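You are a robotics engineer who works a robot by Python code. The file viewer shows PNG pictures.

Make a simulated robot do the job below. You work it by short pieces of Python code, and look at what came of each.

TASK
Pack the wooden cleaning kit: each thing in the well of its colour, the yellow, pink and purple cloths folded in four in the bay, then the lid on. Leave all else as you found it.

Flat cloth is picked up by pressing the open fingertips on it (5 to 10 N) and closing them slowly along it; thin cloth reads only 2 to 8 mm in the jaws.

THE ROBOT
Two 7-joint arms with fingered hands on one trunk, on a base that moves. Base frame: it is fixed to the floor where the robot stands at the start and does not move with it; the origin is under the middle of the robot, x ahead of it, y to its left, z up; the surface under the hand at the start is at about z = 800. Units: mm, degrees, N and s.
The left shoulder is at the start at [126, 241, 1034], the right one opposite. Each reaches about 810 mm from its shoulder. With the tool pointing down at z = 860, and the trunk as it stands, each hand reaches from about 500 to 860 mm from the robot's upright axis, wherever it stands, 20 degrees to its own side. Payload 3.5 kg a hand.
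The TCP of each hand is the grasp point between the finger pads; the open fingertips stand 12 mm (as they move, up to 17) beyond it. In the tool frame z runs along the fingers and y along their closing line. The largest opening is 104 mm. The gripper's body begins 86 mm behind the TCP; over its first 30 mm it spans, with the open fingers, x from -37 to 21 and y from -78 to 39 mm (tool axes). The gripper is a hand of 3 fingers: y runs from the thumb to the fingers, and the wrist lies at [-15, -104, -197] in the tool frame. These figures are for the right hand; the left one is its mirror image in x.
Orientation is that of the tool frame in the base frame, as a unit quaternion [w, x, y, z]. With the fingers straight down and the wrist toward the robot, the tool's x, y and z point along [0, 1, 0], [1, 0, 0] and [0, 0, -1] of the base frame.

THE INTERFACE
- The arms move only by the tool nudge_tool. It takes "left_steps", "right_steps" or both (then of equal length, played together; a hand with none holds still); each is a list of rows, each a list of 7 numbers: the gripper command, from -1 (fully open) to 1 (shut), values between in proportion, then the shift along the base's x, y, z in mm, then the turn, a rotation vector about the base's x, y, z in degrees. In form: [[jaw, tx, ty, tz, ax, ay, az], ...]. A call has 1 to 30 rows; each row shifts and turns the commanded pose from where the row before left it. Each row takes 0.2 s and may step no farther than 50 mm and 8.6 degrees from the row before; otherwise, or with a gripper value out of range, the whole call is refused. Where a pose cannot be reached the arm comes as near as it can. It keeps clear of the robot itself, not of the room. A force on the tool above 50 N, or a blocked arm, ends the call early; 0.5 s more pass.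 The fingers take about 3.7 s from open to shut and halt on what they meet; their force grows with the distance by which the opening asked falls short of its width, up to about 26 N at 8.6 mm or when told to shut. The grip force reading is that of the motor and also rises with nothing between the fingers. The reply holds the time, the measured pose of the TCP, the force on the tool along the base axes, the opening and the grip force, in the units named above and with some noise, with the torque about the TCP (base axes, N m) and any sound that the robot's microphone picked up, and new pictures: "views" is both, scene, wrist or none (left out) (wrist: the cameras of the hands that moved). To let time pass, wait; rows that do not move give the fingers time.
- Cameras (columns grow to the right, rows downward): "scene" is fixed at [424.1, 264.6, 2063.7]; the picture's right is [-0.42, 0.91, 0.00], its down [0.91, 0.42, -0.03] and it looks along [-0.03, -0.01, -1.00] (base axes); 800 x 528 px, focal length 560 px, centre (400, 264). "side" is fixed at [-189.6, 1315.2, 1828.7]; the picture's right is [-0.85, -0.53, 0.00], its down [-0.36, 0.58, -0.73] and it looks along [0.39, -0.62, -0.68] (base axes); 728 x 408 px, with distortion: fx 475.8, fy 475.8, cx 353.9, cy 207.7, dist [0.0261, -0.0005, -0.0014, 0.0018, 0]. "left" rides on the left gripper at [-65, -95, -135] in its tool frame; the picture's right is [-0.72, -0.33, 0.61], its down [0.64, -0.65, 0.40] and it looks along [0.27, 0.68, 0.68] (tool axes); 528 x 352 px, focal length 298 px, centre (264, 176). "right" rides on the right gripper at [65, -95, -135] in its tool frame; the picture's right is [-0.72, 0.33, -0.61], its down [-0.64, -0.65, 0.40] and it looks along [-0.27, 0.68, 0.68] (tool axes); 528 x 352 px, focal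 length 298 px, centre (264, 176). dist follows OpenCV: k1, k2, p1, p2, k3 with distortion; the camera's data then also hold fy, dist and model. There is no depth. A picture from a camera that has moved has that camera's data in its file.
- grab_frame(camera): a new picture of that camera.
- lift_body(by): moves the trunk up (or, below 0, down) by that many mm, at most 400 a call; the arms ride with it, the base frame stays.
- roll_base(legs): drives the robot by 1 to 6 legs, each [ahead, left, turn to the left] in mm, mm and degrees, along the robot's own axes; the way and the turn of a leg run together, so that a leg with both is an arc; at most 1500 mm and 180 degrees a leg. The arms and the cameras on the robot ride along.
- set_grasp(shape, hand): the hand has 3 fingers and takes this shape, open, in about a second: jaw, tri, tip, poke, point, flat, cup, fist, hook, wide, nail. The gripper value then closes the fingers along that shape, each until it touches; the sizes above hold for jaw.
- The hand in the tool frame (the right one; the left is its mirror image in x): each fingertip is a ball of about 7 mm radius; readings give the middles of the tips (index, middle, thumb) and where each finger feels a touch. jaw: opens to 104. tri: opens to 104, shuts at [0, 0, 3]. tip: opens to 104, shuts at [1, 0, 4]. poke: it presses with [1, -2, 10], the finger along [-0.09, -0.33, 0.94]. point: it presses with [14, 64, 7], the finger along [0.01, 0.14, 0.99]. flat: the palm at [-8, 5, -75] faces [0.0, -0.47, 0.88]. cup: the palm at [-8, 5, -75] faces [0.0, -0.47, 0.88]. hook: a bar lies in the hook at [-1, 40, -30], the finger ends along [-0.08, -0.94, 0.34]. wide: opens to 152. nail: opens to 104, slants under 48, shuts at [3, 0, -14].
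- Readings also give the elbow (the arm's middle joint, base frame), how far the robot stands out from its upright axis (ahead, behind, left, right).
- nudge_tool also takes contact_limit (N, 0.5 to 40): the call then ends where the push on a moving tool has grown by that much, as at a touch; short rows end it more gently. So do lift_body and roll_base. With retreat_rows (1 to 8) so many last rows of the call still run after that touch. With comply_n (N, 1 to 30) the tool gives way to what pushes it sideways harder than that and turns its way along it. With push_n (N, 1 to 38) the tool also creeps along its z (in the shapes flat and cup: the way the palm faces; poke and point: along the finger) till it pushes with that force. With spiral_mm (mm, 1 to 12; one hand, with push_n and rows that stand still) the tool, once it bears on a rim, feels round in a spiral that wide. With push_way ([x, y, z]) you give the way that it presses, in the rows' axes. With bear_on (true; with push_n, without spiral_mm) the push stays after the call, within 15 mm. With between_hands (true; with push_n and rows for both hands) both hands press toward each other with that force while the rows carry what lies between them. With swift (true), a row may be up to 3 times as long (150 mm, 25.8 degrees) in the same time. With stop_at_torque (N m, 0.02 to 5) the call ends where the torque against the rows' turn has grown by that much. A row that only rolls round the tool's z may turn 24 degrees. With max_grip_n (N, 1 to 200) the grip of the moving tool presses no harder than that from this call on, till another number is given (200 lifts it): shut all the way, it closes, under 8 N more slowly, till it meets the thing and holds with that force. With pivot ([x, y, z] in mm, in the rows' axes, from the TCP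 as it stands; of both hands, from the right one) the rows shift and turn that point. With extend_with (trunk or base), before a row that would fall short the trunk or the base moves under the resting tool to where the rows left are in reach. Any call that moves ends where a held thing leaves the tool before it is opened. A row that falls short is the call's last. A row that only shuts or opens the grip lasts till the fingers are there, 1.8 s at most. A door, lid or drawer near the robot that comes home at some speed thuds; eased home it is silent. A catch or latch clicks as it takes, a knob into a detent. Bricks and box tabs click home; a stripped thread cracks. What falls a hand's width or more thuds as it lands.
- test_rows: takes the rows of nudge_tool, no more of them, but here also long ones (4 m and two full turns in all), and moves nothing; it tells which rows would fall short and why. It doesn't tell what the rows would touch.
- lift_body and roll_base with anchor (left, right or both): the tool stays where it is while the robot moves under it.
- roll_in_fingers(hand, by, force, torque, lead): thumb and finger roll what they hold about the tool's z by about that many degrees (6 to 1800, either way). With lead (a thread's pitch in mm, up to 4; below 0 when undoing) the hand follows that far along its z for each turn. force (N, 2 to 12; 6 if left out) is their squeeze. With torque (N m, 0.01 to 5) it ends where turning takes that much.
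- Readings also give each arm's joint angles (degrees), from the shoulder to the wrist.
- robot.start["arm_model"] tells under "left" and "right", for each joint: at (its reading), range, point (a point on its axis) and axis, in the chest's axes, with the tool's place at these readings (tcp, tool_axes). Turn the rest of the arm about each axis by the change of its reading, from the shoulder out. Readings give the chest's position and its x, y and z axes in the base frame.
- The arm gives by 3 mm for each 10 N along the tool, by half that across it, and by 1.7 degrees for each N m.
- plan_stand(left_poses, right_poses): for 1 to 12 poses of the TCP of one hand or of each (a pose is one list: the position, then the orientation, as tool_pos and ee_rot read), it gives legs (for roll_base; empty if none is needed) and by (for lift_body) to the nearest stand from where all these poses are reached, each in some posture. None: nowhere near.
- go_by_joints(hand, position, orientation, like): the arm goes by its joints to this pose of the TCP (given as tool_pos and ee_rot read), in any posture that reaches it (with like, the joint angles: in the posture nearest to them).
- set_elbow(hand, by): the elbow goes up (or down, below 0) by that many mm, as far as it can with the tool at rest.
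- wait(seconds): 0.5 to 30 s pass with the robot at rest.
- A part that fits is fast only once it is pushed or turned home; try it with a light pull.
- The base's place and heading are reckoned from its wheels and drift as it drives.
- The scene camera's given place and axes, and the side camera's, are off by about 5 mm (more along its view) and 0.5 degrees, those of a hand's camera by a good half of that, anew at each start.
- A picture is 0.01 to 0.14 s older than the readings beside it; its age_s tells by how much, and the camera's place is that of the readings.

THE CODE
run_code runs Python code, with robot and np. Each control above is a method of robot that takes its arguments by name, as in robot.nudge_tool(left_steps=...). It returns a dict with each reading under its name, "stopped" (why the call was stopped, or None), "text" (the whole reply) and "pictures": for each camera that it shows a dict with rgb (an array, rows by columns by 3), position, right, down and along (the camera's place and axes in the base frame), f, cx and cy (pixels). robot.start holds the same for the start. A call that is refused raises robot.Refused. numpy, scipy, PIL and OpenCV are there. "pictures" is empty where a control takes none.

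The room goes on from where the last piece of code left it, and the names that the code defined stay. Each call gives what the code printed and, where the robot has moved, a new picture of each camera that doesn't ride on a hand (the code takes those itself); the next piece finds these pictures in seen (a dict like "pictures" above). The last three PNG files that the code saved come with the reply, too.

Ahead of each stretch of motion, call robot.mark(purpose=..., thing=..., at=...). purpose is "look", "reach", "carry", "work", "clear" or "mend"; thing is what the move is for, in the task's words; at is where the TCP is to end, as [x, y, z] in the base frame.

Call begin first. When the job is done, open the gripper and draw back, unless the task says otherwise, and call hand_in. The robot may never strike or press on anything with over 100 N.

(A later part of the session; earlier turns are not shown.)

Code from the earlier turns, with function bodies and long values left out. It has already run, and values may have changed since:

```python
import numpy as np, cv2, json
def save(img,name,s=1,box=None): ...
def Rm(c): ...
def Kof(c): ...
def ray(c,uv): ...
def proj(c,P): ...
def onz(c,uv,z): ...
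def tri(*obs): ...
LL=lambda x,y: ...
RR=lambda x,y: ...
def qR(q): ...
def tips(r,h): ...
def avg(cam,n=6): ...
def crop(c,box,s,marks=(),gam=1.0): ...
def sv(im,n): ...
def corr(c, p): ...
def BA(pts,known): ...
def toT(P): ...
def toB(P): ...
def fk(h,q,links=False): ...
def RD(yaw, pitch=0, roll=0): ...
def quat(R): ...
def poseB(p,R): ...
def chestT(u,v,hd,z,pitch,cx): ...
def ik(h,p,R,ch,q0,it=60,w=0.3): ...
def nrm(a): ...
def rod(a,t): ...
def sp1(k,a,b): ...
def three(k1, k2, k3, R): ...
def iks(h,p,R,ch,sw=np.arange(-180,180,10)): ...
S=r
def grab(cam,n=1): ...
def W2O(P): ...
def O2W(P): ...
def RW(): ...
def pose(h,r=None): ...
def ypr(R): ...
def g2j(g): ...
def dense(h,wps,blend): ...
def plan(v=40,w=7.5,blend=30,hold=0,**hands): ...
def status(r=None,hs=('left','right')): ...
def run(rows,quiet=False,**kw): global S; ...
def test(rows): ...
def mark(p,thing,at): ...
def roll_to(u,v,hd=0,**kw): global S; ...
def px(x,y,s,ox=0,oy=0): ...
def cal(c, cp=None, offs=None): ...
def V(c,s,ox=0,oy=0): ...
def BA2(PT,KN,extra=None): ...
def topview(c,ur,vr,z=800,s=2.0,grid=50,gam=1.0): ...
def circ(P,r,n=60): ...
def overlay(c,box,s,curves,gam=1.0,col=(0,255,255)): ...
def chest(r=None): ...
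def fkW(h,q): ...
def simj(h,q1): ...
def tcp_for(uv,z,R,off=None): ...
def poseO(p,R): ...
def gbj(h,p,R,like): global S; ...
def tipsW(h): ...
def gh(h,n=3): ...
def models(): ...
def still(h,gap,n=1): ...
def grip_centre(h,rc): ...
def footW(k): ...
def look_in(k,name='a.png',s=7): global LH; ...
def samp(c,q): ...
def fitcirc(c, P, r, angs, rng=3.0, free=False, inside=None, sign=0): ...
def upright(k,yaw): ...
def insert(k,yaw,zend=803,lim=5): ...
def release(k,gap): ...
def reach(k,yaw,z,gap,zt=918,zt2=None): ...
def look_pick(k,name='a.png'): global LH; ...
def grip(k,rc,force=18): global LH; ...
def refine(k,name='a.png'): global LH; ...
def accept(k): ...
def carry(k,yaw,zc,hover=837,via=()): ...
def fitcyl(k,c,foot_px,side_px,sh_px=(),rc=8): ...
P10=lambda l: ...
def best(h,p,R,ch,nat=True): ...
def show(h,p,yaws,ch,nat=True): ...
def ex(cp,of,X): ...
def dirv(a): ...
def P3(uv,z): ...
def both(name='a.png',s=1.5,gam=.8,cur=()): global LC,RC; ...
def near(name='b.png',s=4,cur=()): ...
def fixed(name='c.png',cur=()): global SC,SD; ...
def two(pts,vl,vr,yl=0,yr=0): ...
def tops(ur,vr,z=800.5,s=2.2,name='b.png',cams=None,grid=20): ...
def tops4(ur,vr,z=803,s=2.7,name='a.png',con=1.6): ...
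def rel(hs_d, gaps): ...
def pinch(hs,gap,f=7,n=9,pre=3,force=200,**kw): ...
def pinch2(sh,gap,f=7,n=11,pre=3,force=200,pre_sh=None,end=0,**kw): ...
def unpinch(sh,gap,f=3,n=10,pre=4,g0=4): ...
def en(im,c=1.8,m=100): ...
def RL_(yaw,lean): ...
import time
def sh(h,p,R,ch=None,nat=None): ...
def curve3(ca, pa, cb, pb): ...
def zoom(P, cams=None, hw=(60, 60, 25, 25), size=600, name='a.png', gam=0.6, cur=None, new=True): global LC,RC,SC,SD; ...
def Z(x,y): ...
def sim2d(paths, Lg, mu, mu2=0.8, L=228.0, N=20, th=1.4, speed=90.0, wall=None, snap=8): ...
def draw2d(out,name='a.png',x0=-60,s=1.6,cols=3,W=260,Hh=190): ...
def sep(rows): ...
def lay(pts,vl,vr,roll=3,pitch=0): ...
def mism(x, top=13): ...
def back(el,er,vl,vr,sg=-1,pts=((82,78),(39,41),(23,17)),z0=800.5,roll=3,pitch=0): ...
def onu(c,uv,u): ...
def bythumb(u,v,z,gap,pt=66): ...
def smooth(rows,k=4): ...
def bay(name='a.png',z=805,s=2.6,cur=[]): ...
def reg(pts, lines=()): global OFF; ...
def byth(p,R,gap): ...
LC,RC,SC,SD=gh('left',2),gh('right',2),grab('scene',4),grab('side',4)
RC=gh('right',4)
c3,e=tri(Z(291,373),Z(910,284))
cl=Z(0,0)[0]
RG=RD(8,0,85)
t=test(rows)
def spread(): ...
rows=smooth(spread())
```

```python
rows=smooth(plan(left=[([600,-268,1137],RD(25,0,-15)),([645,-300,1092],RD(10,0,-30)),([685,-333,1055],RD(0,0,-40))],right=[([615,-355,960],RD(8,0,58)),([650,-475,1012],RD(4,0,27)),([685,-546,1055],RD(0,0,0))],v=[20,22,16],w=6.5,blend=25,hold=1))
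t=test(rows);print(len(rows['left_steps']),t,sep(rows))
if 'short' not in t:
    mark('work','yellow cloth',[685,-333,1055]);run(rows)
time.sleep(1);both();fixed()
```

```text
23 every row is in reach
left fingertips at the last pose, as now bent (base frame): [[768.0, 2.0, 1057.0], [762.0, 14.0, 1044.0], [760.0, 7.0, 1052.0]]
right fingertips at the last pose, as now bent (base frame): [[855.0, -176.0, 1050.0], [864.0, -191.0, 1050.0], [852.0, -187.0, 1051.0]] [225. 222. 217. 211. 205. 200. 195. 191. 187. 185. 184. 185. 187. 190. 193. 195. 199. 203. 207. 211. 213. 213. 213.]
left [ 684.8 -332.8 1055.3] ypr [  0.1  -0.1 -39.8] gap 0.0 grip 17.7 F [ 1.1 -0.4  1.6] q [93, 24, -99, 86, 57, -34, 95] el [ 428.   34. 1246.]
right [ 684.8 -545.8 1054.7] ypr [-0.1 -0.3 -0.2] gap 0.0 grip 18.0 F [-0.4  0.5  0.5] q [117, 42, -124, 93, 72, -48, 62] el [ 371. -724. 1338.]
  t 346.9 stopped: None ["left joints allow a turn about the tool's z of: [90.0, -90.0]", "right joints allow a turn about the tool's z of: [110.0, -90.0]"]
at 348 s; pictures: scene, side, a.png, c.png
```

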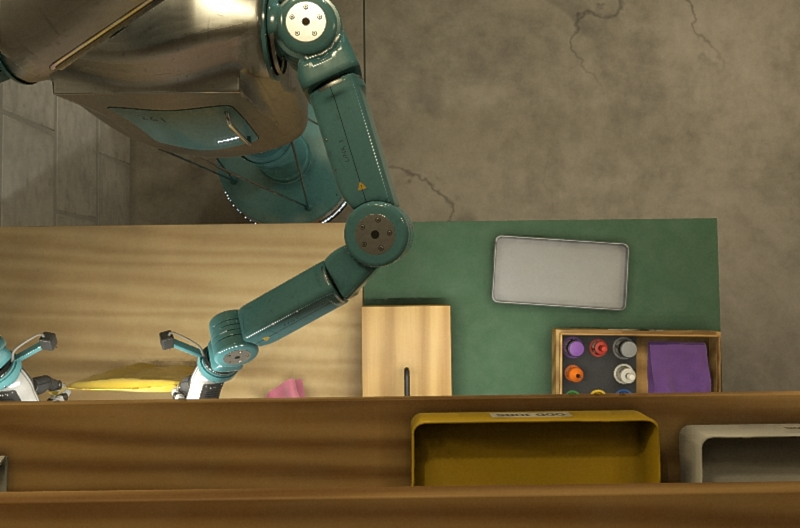

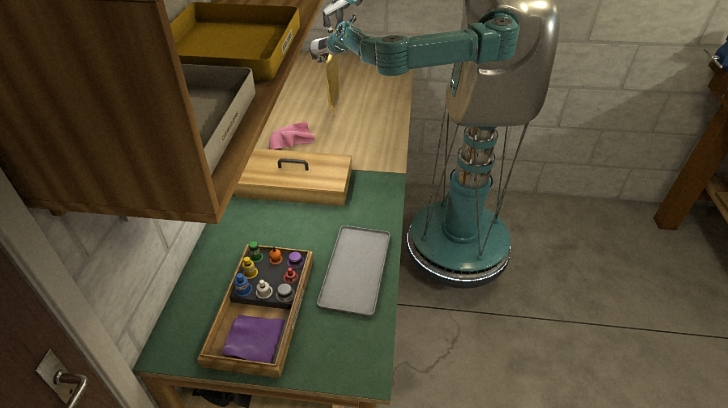

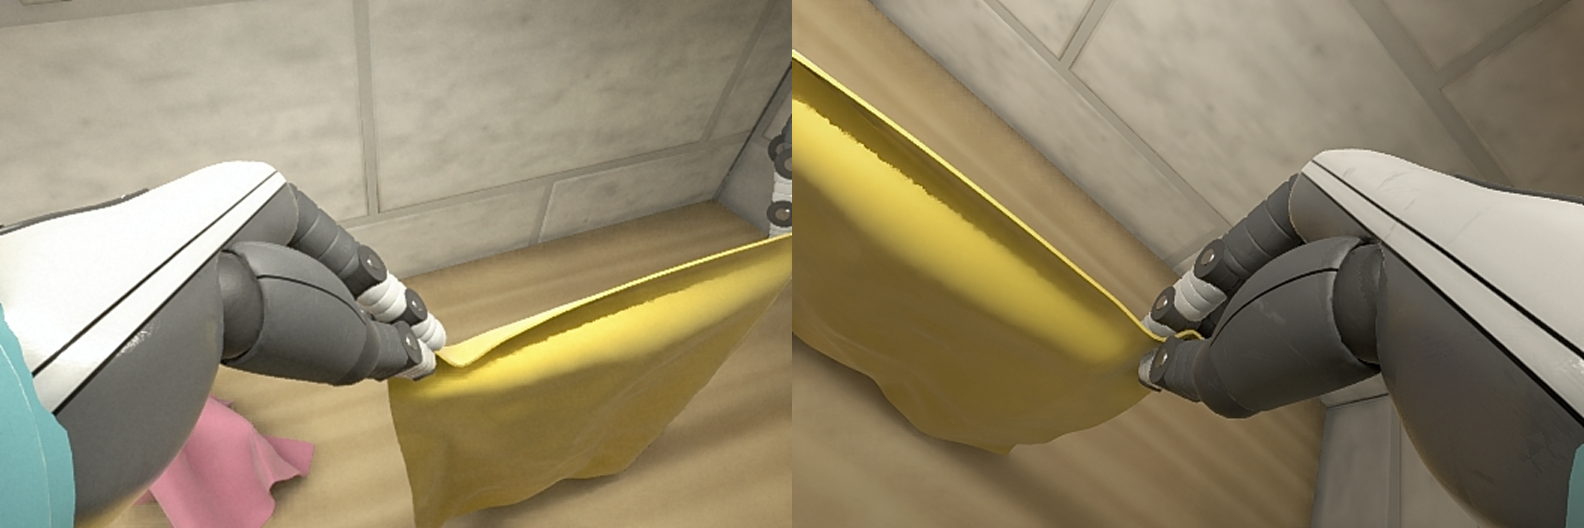

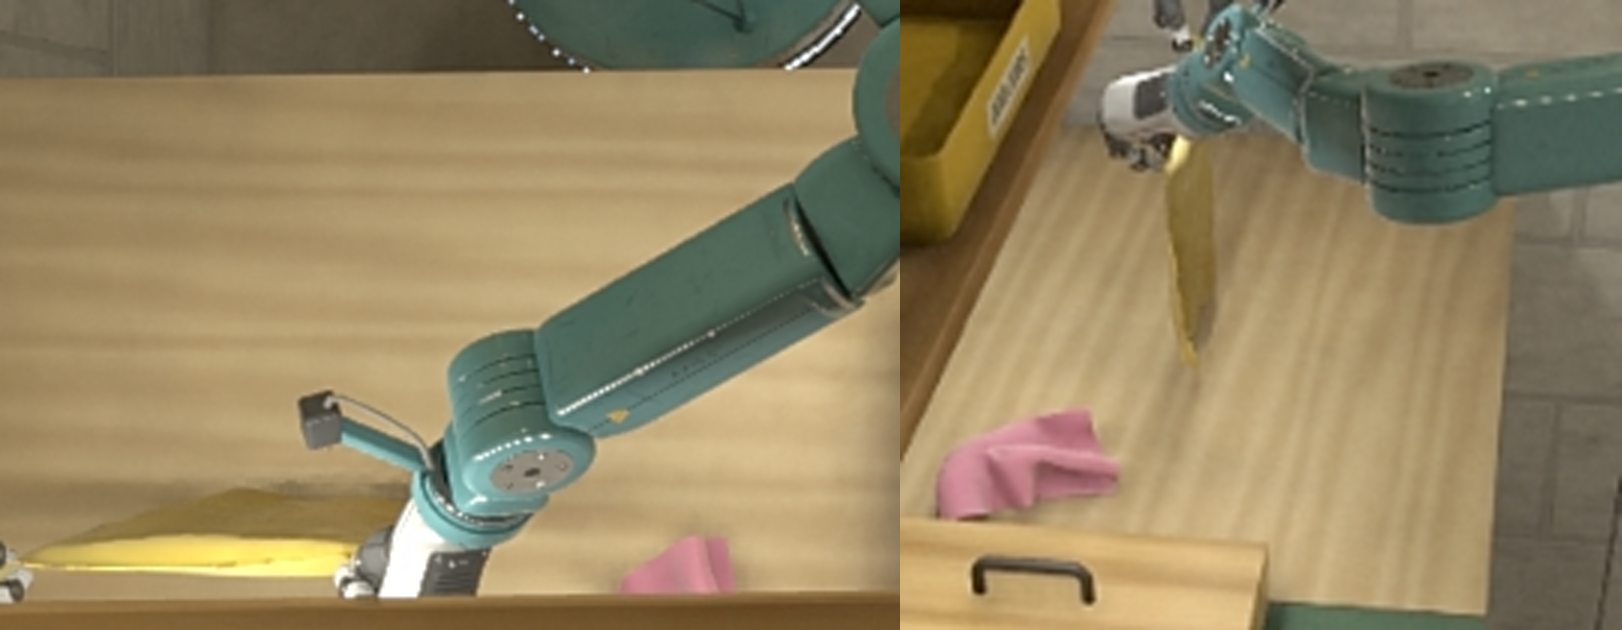

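```python
l,r=V(cal(LC),1.5),V(cal(RC),1.5,-528,0)
print('br',tri(r(1008,455),(cal(SC),px(237,488,3,60,200))),tri(r(1008,455),l(625,470)))
cs=cal(SD);print('bl',onu(cs,px(288,370,4.01,260,20),672),onu(cs,px(288,370,4.01,260,20),680),onu(*l(418,527),672))
print('top',curve3(cal(LC),[l(*q)[1] for q in[(560,307),(620,287),(690,265),(760,244)]],cal(RC),[r(*q)[1] for q in[(794,52),(900,130),(1000,207),(1080,272),(1150,332)]]))
sv(np.hstack([crop(LC,(240,190,400,290),5,gam=.7),crop(RC,(130,170,290,270),5,gam=.7)]),'b.png')
```

```text
br (array([ 703.3, -596.7,  668.8]), [array([-11. ,   7.2]), array([-4. ,  6.5])]) (array([ 705.9, -600.4,  682.5]), [array([-5. ,  5.9]), array([-2.8, -6.3])])
bl [ 672.  -356.   814.5] [ 680.  -400.7  786.7] [ 672.  -335.6  866.1]
top [([688.6, -407.9, 1046.0], np.float64(0.01)), ([683.5, -432.9, 1055.4], np.float64(0.0)), ([677.5, -460.9, 1065.3], np.float64(0.02)), ([672.8, -490.2, 1072.5], np.float64(0.01))]
at 348 s; pictures: b.png
```

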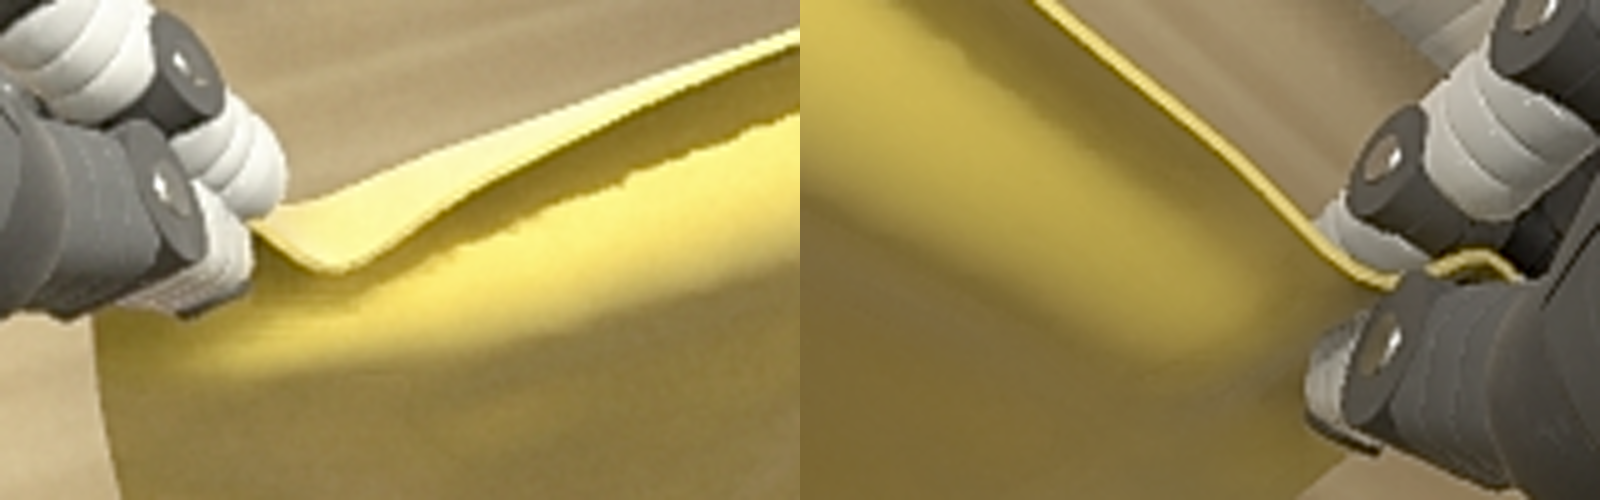

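```python
print(onu(*r(1008,455),668),onu(*r(1008,455),678))
def lay(pts,vl,vr,rl,rr): return dict(left=[([u,vl,z],RD(0,0,rl)) for u,z in pts],right=[([u,vr,z],RD(0,0,rr)) for u,z in pts])
rows=plan(**lay([(665,1039),(595,1013),(485,928)],-329.5,-549.5,-42,0),v=[10,16,18],blend=20,hold=1)
t=test(rows);print(len(rows['left_steps']),t)
if 'short' not in t:
    mark('work','yellow cloth',[485,-329.5,928]);run(rows)
both();SC,SD=grab('scene',3),grab('side',3);tops4((480,680),(-580,-290),name='b.png',con=1.3,z=800.5,s=2.4)
```

```text
[ 668.  -556.1  878.7] [ 678.  -565.6  838.1]
18 every row is in reach
left fingertips at the last pose, as now bent (base frame): [[587.0, -84.0, 930.0], [583.0, -72.0, 916.0], [580.0, -79.0, 925.0]]
right fingertips at the last pose, as now bent (base frame): [[678.0, -268.0, 924.0], [685.0, -283.0, 925.0], [674.0, -279.0, 925.0]]
left [ 484.7 -330.   928.2] ypr [  0.2  -0.1 -42. ] gap 0.0 grip 18.3 F [ 1.2 -2.3  2.2] q [62, 35, -97, 122, 4, -54, 125] el [ 360.   88. 1115.]
right [ 485.2 -548.8  928. ] ypr [-0.1  0.2 -0.1] gap 0.0 grip 17.7 F [-0.3  1.4  0.3] q [94, 64, -122, 135, 24, -64, 94] el [ 295. -803. 1243.]
  t 352.3 stopped: None ["left joints allow a turn about the tool's z of: [340.0, -110.0]", "right joints allow a turn about the tool's z of: [90.0, -50.0]"]
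at 352 s; pictures: scene, side, a.png, b.png
```

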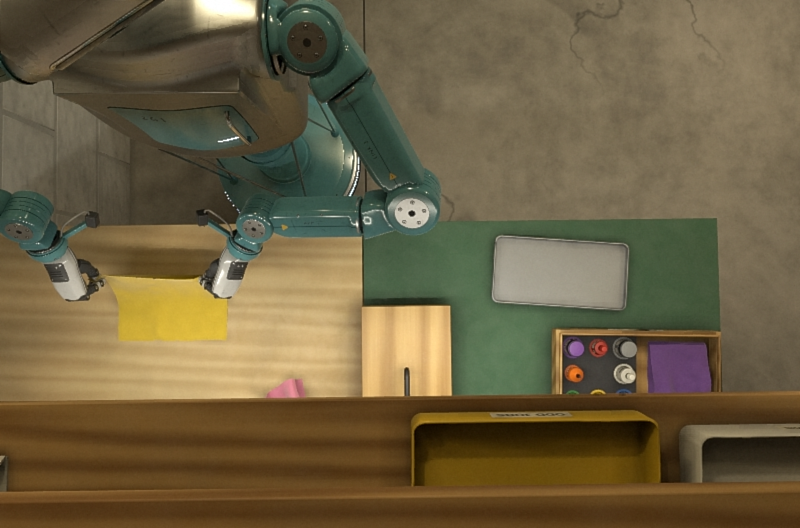

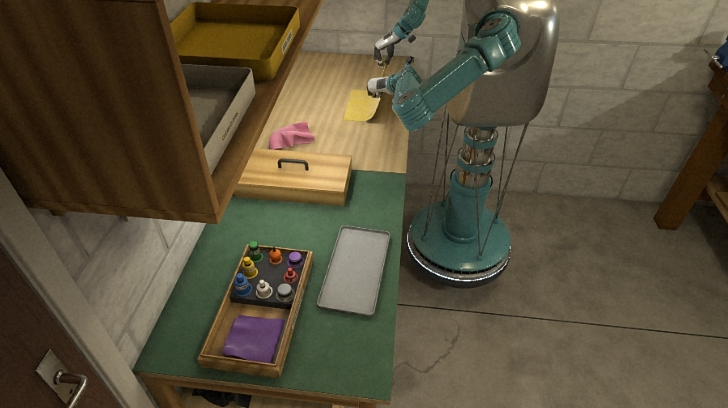

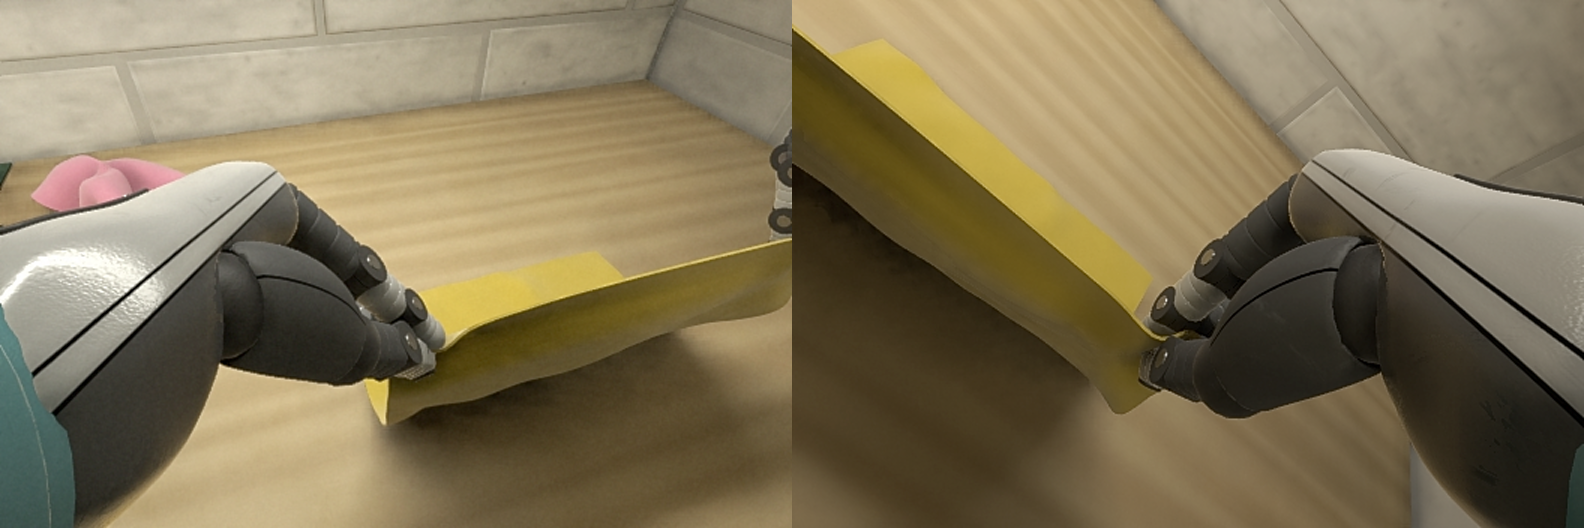

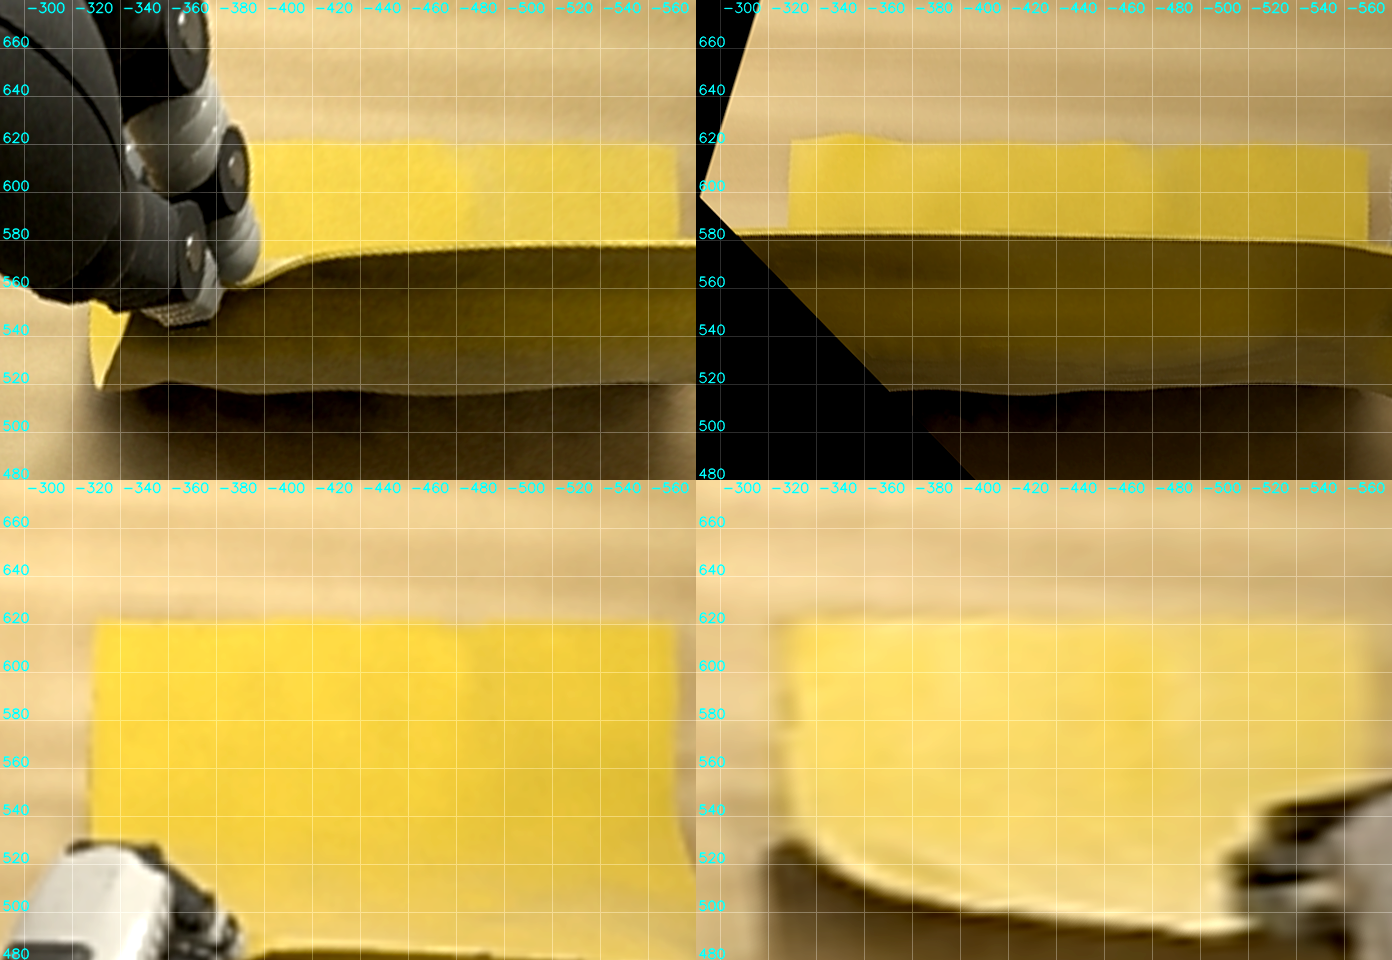

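```python
l,r=V(cal(LC),1.5),V(cal(RC),1.5,-528,0)
print('top',curve3(cal(LC),[l(*q)[1] for q in[(520,311),(600,287),(690,265),(760,248)]],cal(RC),[r(*q)[1] for q in[(794,28),(900,112),(1000,195),(1080,265),(1150,332)]]))
P=[];Ls=[];ms=[];pre=[(-70,255,0),(-50,239,0),(20,213,0),(130,128,0)];x0=-5
V_=[[(x0+86,78,0),(x0+43,41,0),(x0+27,17,0)],[(x0+92,72,0),(x0+50,38,0),(x0+27,17,0)],[(x0+125,108,0),(x0+55,42,0),(x0+27,17,0)]]
for Lg_ in(11,14):
  for L_ in(0.3,0.45):
    for vv in V_: P.append(pre+vv);Ls.append(Lg_);ms.append(L_)
out=sim2d(P,Ls,ms,L=221,N=30,snap=14)
for b in range(len(P)): print(Ls[b],ms[b],b%3,'edge',out[8,b,-1,0].round(),out[-1,b,-1,0].round(),'fold',out[-1,b,:,0].max().round(),'mismatch',round(mism(out[-1,b],17)))
```

```text
top [([906.9, -771.2, 330.2], np.float64(1.8)), ([482.1, -416.2, 937.3], np.float64(0.0)), ([517.7, -532.5, 884.7], np.float64(0.0)), ([452.6, -442.7, 977.1], np.float64(0.0))]
11 0.3 0 edge -4.0 -4.0 fold 112.0 mismatch 0
11 0.3 1 edge -4.0 -4.0 fold 113.0 mismatch -2
11 0.3 2 edge -2.0 -2.0 fold 114.0 mismatch 0
11 0.45 0 edge -11.0 -11.0 fold 108.0 mismatch -8
11 0.45 1 edge -11.0 -11.0 fold 109.0 mismatch -8
11 0.45 2 edge -9.0 -9.0 fold 109.0 mismatch -7
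14 0.3 0 edge -5.0 -5.0 fold 111.0 mismatch -2
14 0.3 1 edge -5.0 -5.0 fold 112.0 mismatch -2
14 0.3 2 edge -3.0 -3.0 fold 113.0 mismatch -1
14 0.45 0 edge -11.0 -11.0 fold 107.0 mismatch -8
14 0.45 1 edge -11.0 -11.0 fold 108.0 mismatch -9
14 0.45 2 edge -9.0 -9.0 fold 108.0 mismatch -7
at 352 s; pictures: none, as the robot has not moved
```

```python
W=dict(left=[([621-x,v,800.5+h],RD(0,0,-42)) for x,h,v in((86,79,-333),(44,43,-335),(28,21,-336))],right=[([619-x,v,800.5+h],RD(0,0,0)) for x,h,v in((86,78,-552),(43,41,-554),(27,18,-555))])
rows=plan(**W,v=[17,14,9],blend=15,hold=1)
t=test(rows);print(len(rows['left_steps']),t)
if 'short' not in t:
    mark('work','yellow cloth',[593,-336,821.5]);run(rows)
both();SC,SD=grab('scene',3),grab('side',3);tops4((480,680),(-590,-300),name='b.png',con=1.3,z=802,s=2.4)
for y in(-60,-45): sh('right',[560,-450,815],RD(y),nat=True)
```

```text
14 every row is in reach
left fingertips at the last pose, as now bent (base frame): [[686.0, -41.0, 823.0], [683.0, -29.0, 809.0], [680.0, -36.0, 818.0]]
right fingertips at the last pose, as now bent (base frame): [[776.0, -226.0, 815.0], [784.0, -241.0, 815.0], [773.0, -237.0, 816.0]]
left [ 594.  -335.6  821.5] ypr [  0.   -0.2 -41.9] gap 0.0 grip 17.9 F [ 1.  -3.   2.3] q [58, 22, -97, 80, 3, -25, 124] el [ 372.   26. 1087.]
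right [ 591.9 -555.2  818.7] ypr [ 0.3 -0.1  0.1] gap 0.0 grip 18.3 F [0.4 2.5 0.1] q [81, 46, -120, 97, 23, -43, 94] el [ 357. -743. 1194.]
  t 355.3 stopped: None ["left joints allow a turn about the tool's z of: [70.0, -120.0]", "right joints allow a turn about the tool's z of: [140.0, -120.0]"]
   right [ 560 -450  815] [-60.  -0.   0.] 24 110 [81.0, 13.0, -121.0, 85.0, 54.0, -86.0, 148.0] [427.0, -585.0, 1174.0]
   right [ 560 -450  815] [-45.  -0.   0.] 27 100 [74.0, 20.0, -112.0, 92.0, 38.0, -87.0, 134.0] [410.0, -622.0, 1149.0]
at 355 s; pictures: scene, side, a.png, b.png
```

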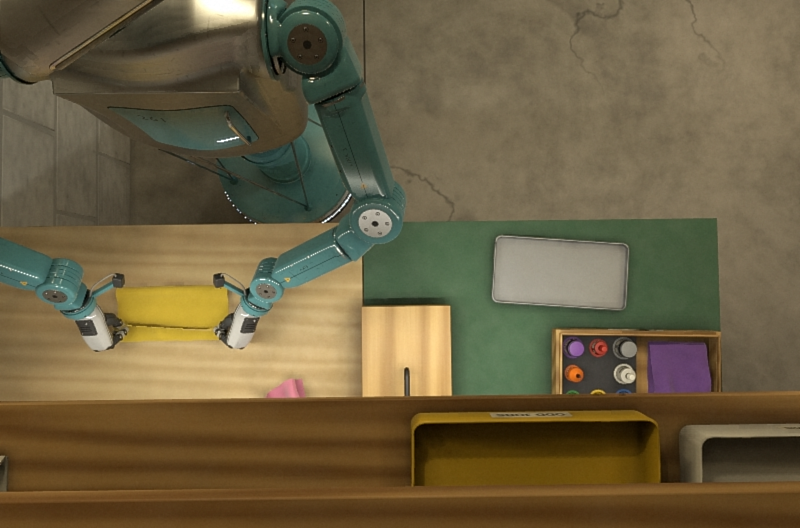

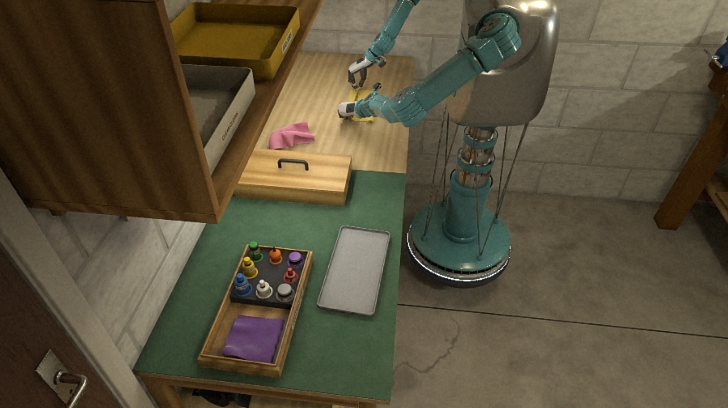

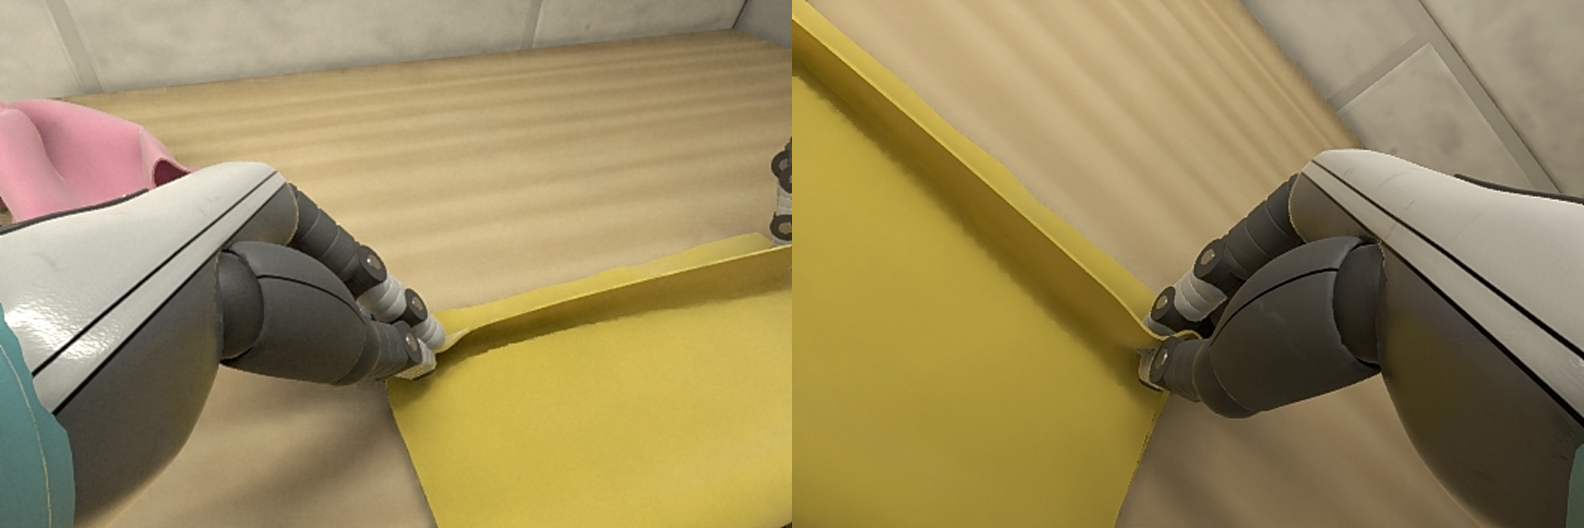

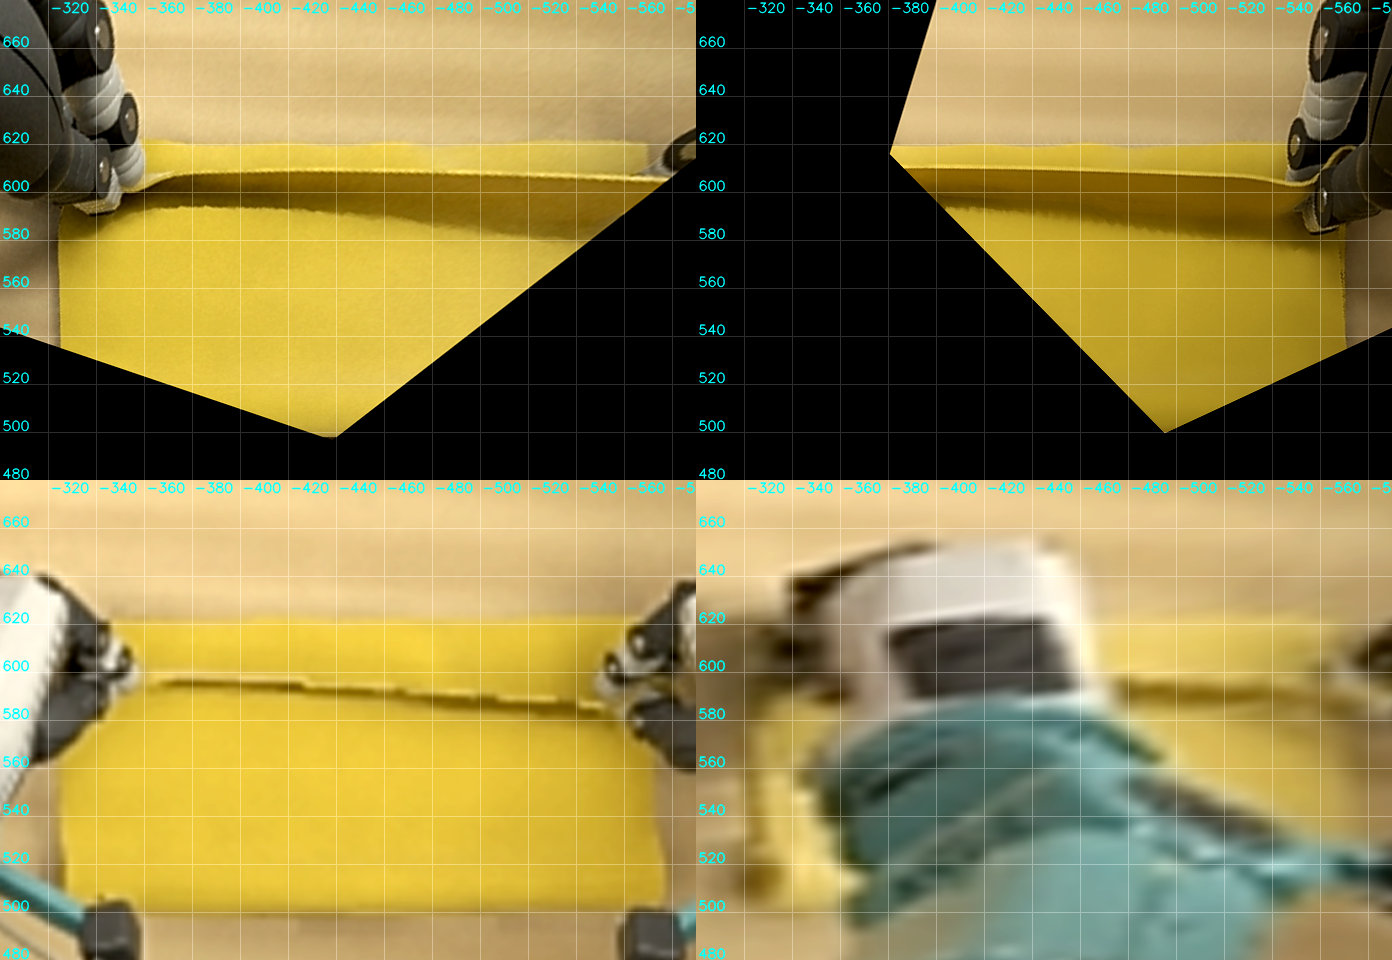

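```python
W=dict(left=[([598,-335,824],None,22),([603,-325,848],RD(0,0,-40),34),([560,-210,975],RD(-35),38)],right=[([596,-555,822],None,22),([600,-556,846],RD(0),34),([563,-445,862],RD(-45,.8),84)])
rows=plan(**W,v=[1.6,10,22],blend=8,hold=0)
t=test(rows);print(len(rows['left_steps']),t)
if 'short' not in t:
    mark('clear','yellow cloth',[563,-445,862]);run(rows)
LC,RC=gh('left'),gh('right');SC,SD=grab('scene',3),grab('side',3);tops4((480,680),(-590,-300),name='b.png',con=1.3,z=802,s=2.4)
```

```text
16 every row is in reach
left fingertips at the last pose, as now bent (base frame): [[596.0, 55.0, 971.0], [601.0, 73.0, 969.0], [594.0, 64.0, 972.0]]
right fingertips at the last pose, as now bent (base frame): [[707.0, -141.0, 858.0], [702.0, -157.0, 859.0], [697.0, -146.0, 859.0]]
left [ 559.6 -210.1  974.7] ypr [-35.3   0.3  -0.2] gap 38.2 grip 0.0 F [ 0.9 -0.6 -0.2] q [112, 33, -129, 115, 48, -36, 72] el [ 399.   85. 1321.]
right [ 563.3 -445.7  861.7] ypr [-45.3   0.6   0.1] gap 85.7 grip 0.0 F [-0.6  0.8  0. ] q [78, 22, -108, 98, 40, -93, 132] el [ 414. -631. 1167.]
  t 359.6 stopped: None ["left joints allow a turn about the tool's z of: [20.0, -140.0]", "right joints allow a turn about the tool's z of: [70.0, -100.0]"]
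at 360 s; pictures: scene, side, b.png
```

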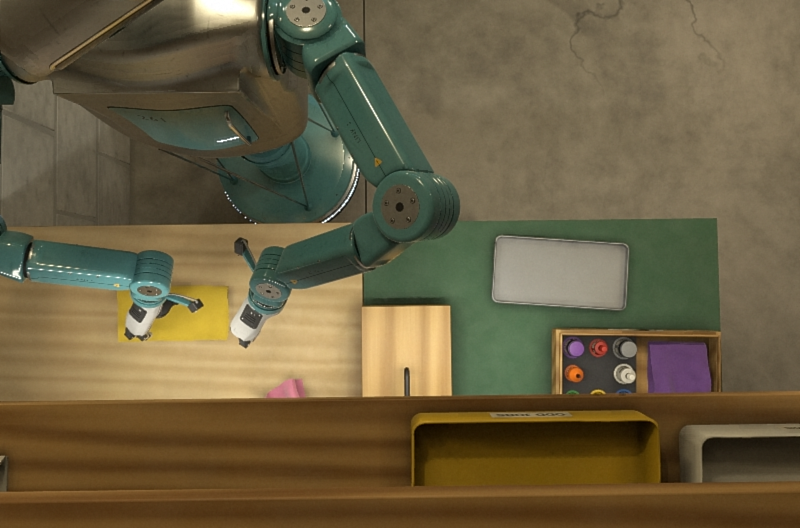

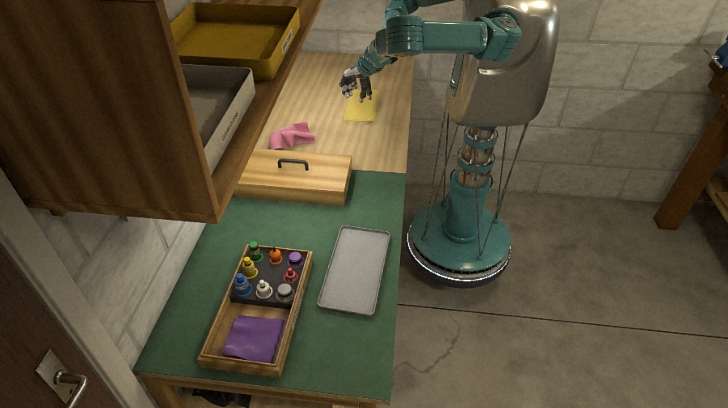

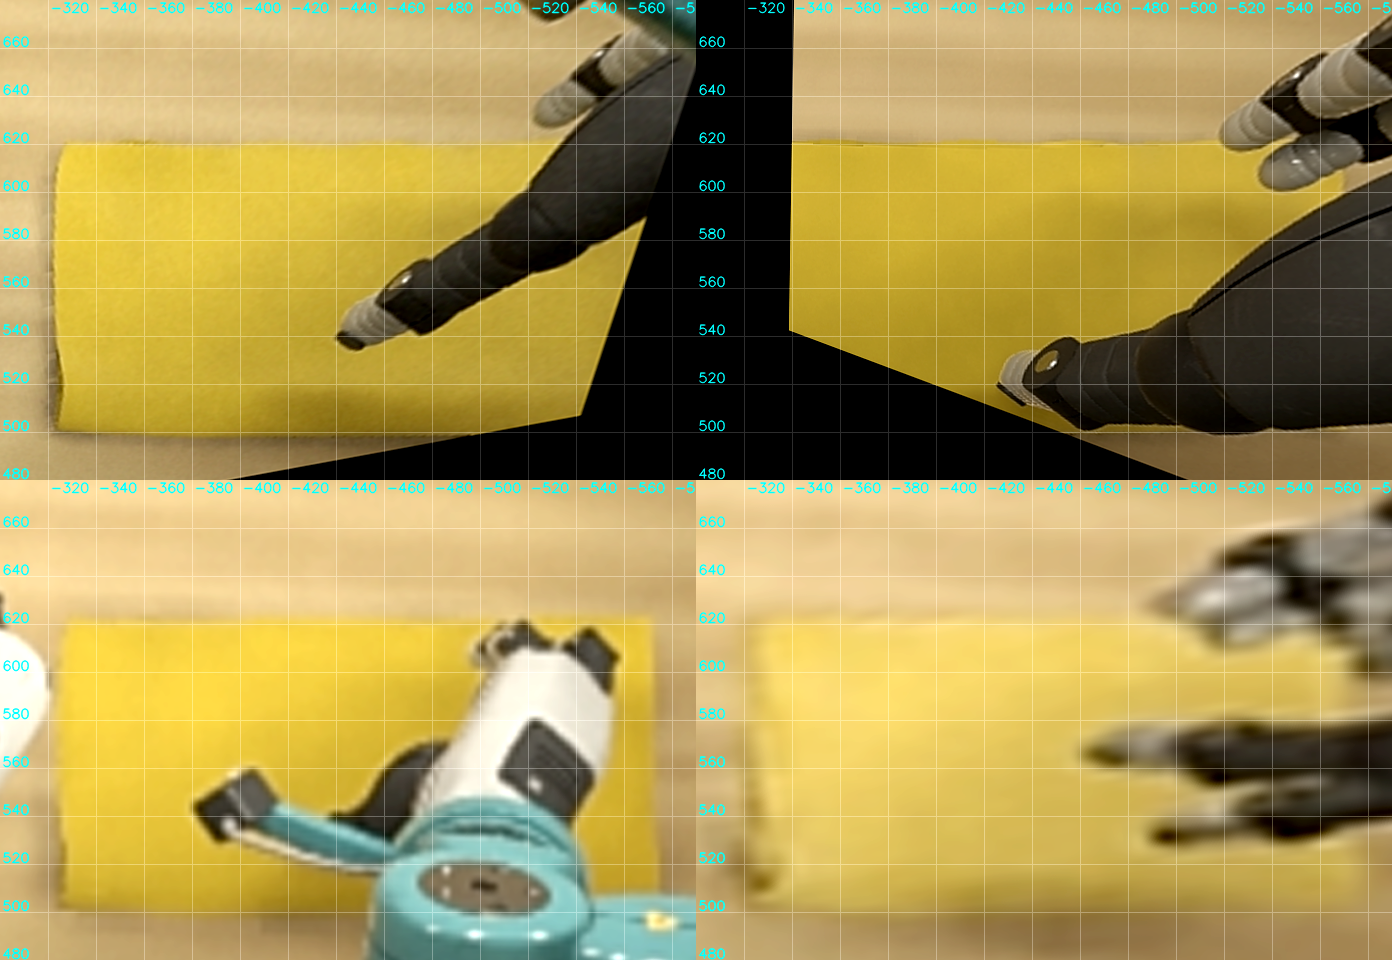

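```python
mark('carry','yellow cloth',[456,-561.5,812])
run(plan(right=[([569,-445,816],RD(-45,.8),84)],v=14),quiet=True)
rows=plan(right=[([500,-548,816],RD(45,.8),84),([455.5,-561.5,816],)],v=[16,11],w=7,blend=15,hold=1)
rows['right_steps']=[[g2j(84),0,0,0,0,0,0]]*3+rows['right_steps']
t=test(rows);print(len(rows['right_steps']),t)
if 'short' not in t: run(rows,push_n=4)
LC,RC=gh('left'),gh('right');SC=grab('scene',4);SD=grab('side',4);tops((310,610),(-690,-460),z=801,s=2.6,cams=(RC,SC,SD))
```

```text
23 every row is in reach
right fingertips at the last pose, as now bent (base frame): [[668.0, -251.0, 812.0], [684.0, -257.0, 812.0], [642.0, -347.0, 812.0]]
right [ 455.9 -561.3  813.3] ypr [44.8  0.9  0.2] gap 78.8 grip 0.4 F [1.7 0.3 4.9] q [87, 63, -137, 112, 0, -14, 74] el [ 291. -802. 1220.]
  t 366.0 stopped: None ["right joints allow a turn about the tool's z of: [150.0, -280.0]"]
at 367 s; pictures: scene, side, b.png
```

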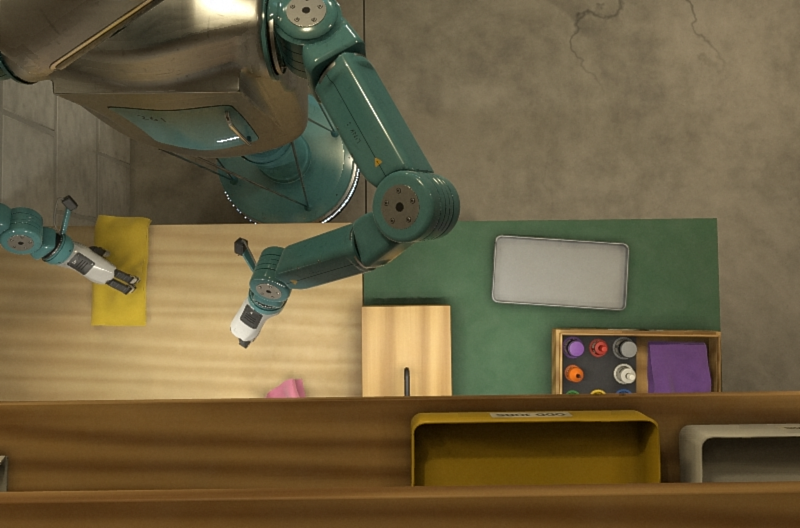

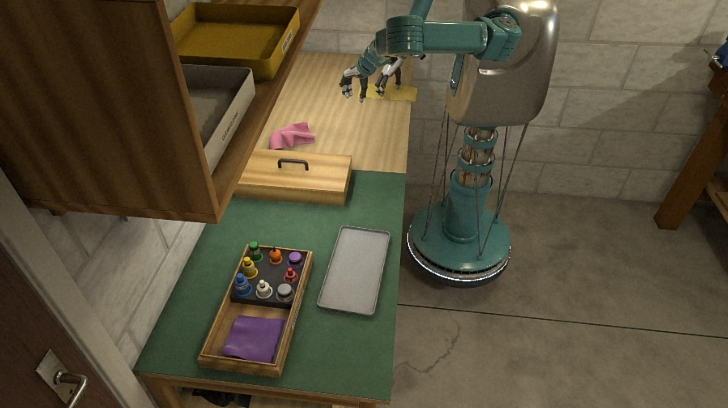

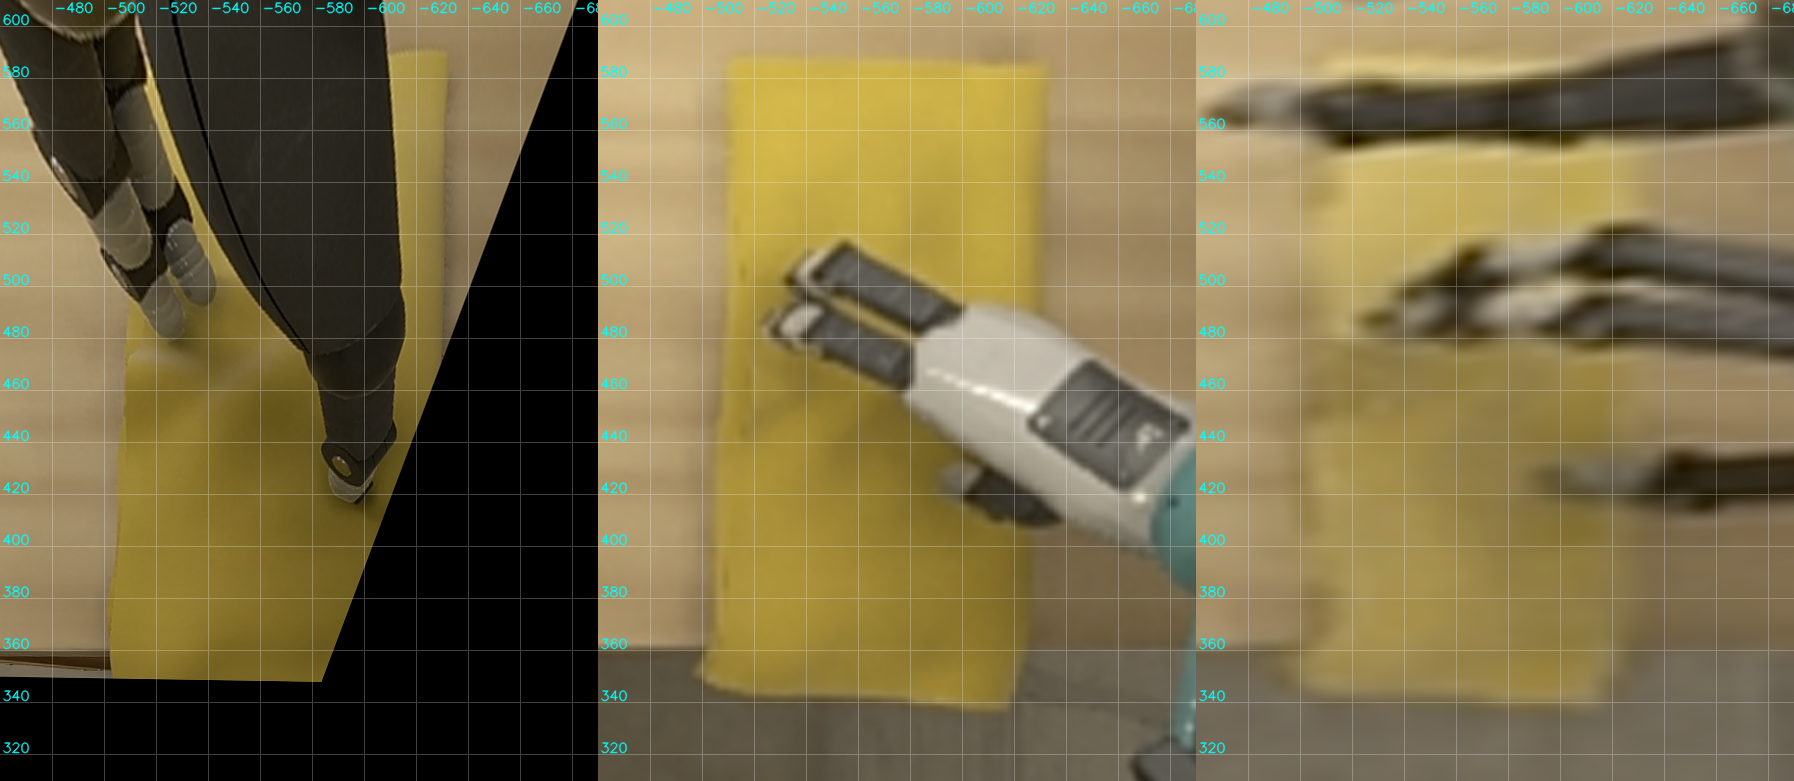

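```python
rows=plan(right=[([450,-562,846],RD(30,5),41),([375,-563,852],RD(5,28)),([324,-563,828],RD(0,52)),([322,-563,802],RD(0,64))],v=[12,20,14,12],w=6.5,blend=15,hold=2)
t=test(rows);print(len(rows['right_steps']),t)
if 'short' not in t:
    mark('reach','yellow cloth end',[322,-563,802]);run(rows)
zoom([340,-563,795],hw=(130,130,40,40),size=600,cur=[[[361.5,-450,799.5],[361.5,-700,799.5]]],gam=.5)
```

```text
18 every row is in reach
right fingertips at the last pose, as now bent (base frame): [[557.0, -345.0, 838.0], [565.0, -360.0, 839.0], [524.0, -368.0, 758.0]]
right [ 448.8 -563.   836.6] ypr [32.9  4.   0.1] gap 49.3 grip 0.1 F [-0.1 -0.   0.5] q [77, 72, -123, 121, 0, -25, 75] el [ 248. -821. 1209.]
  t 367.7 stopped: stopped in row 3 (right hand): the held thing left the tool; the commanded pose is now the measured one ["right joints allow a turn about the tool's z of: [130.0, -20.0]", 'stopped in row 3 (right hand): the held thing left the tool; the commanded pose is now the measured one']
at 368 s; pictures: scene, side, a.png
```

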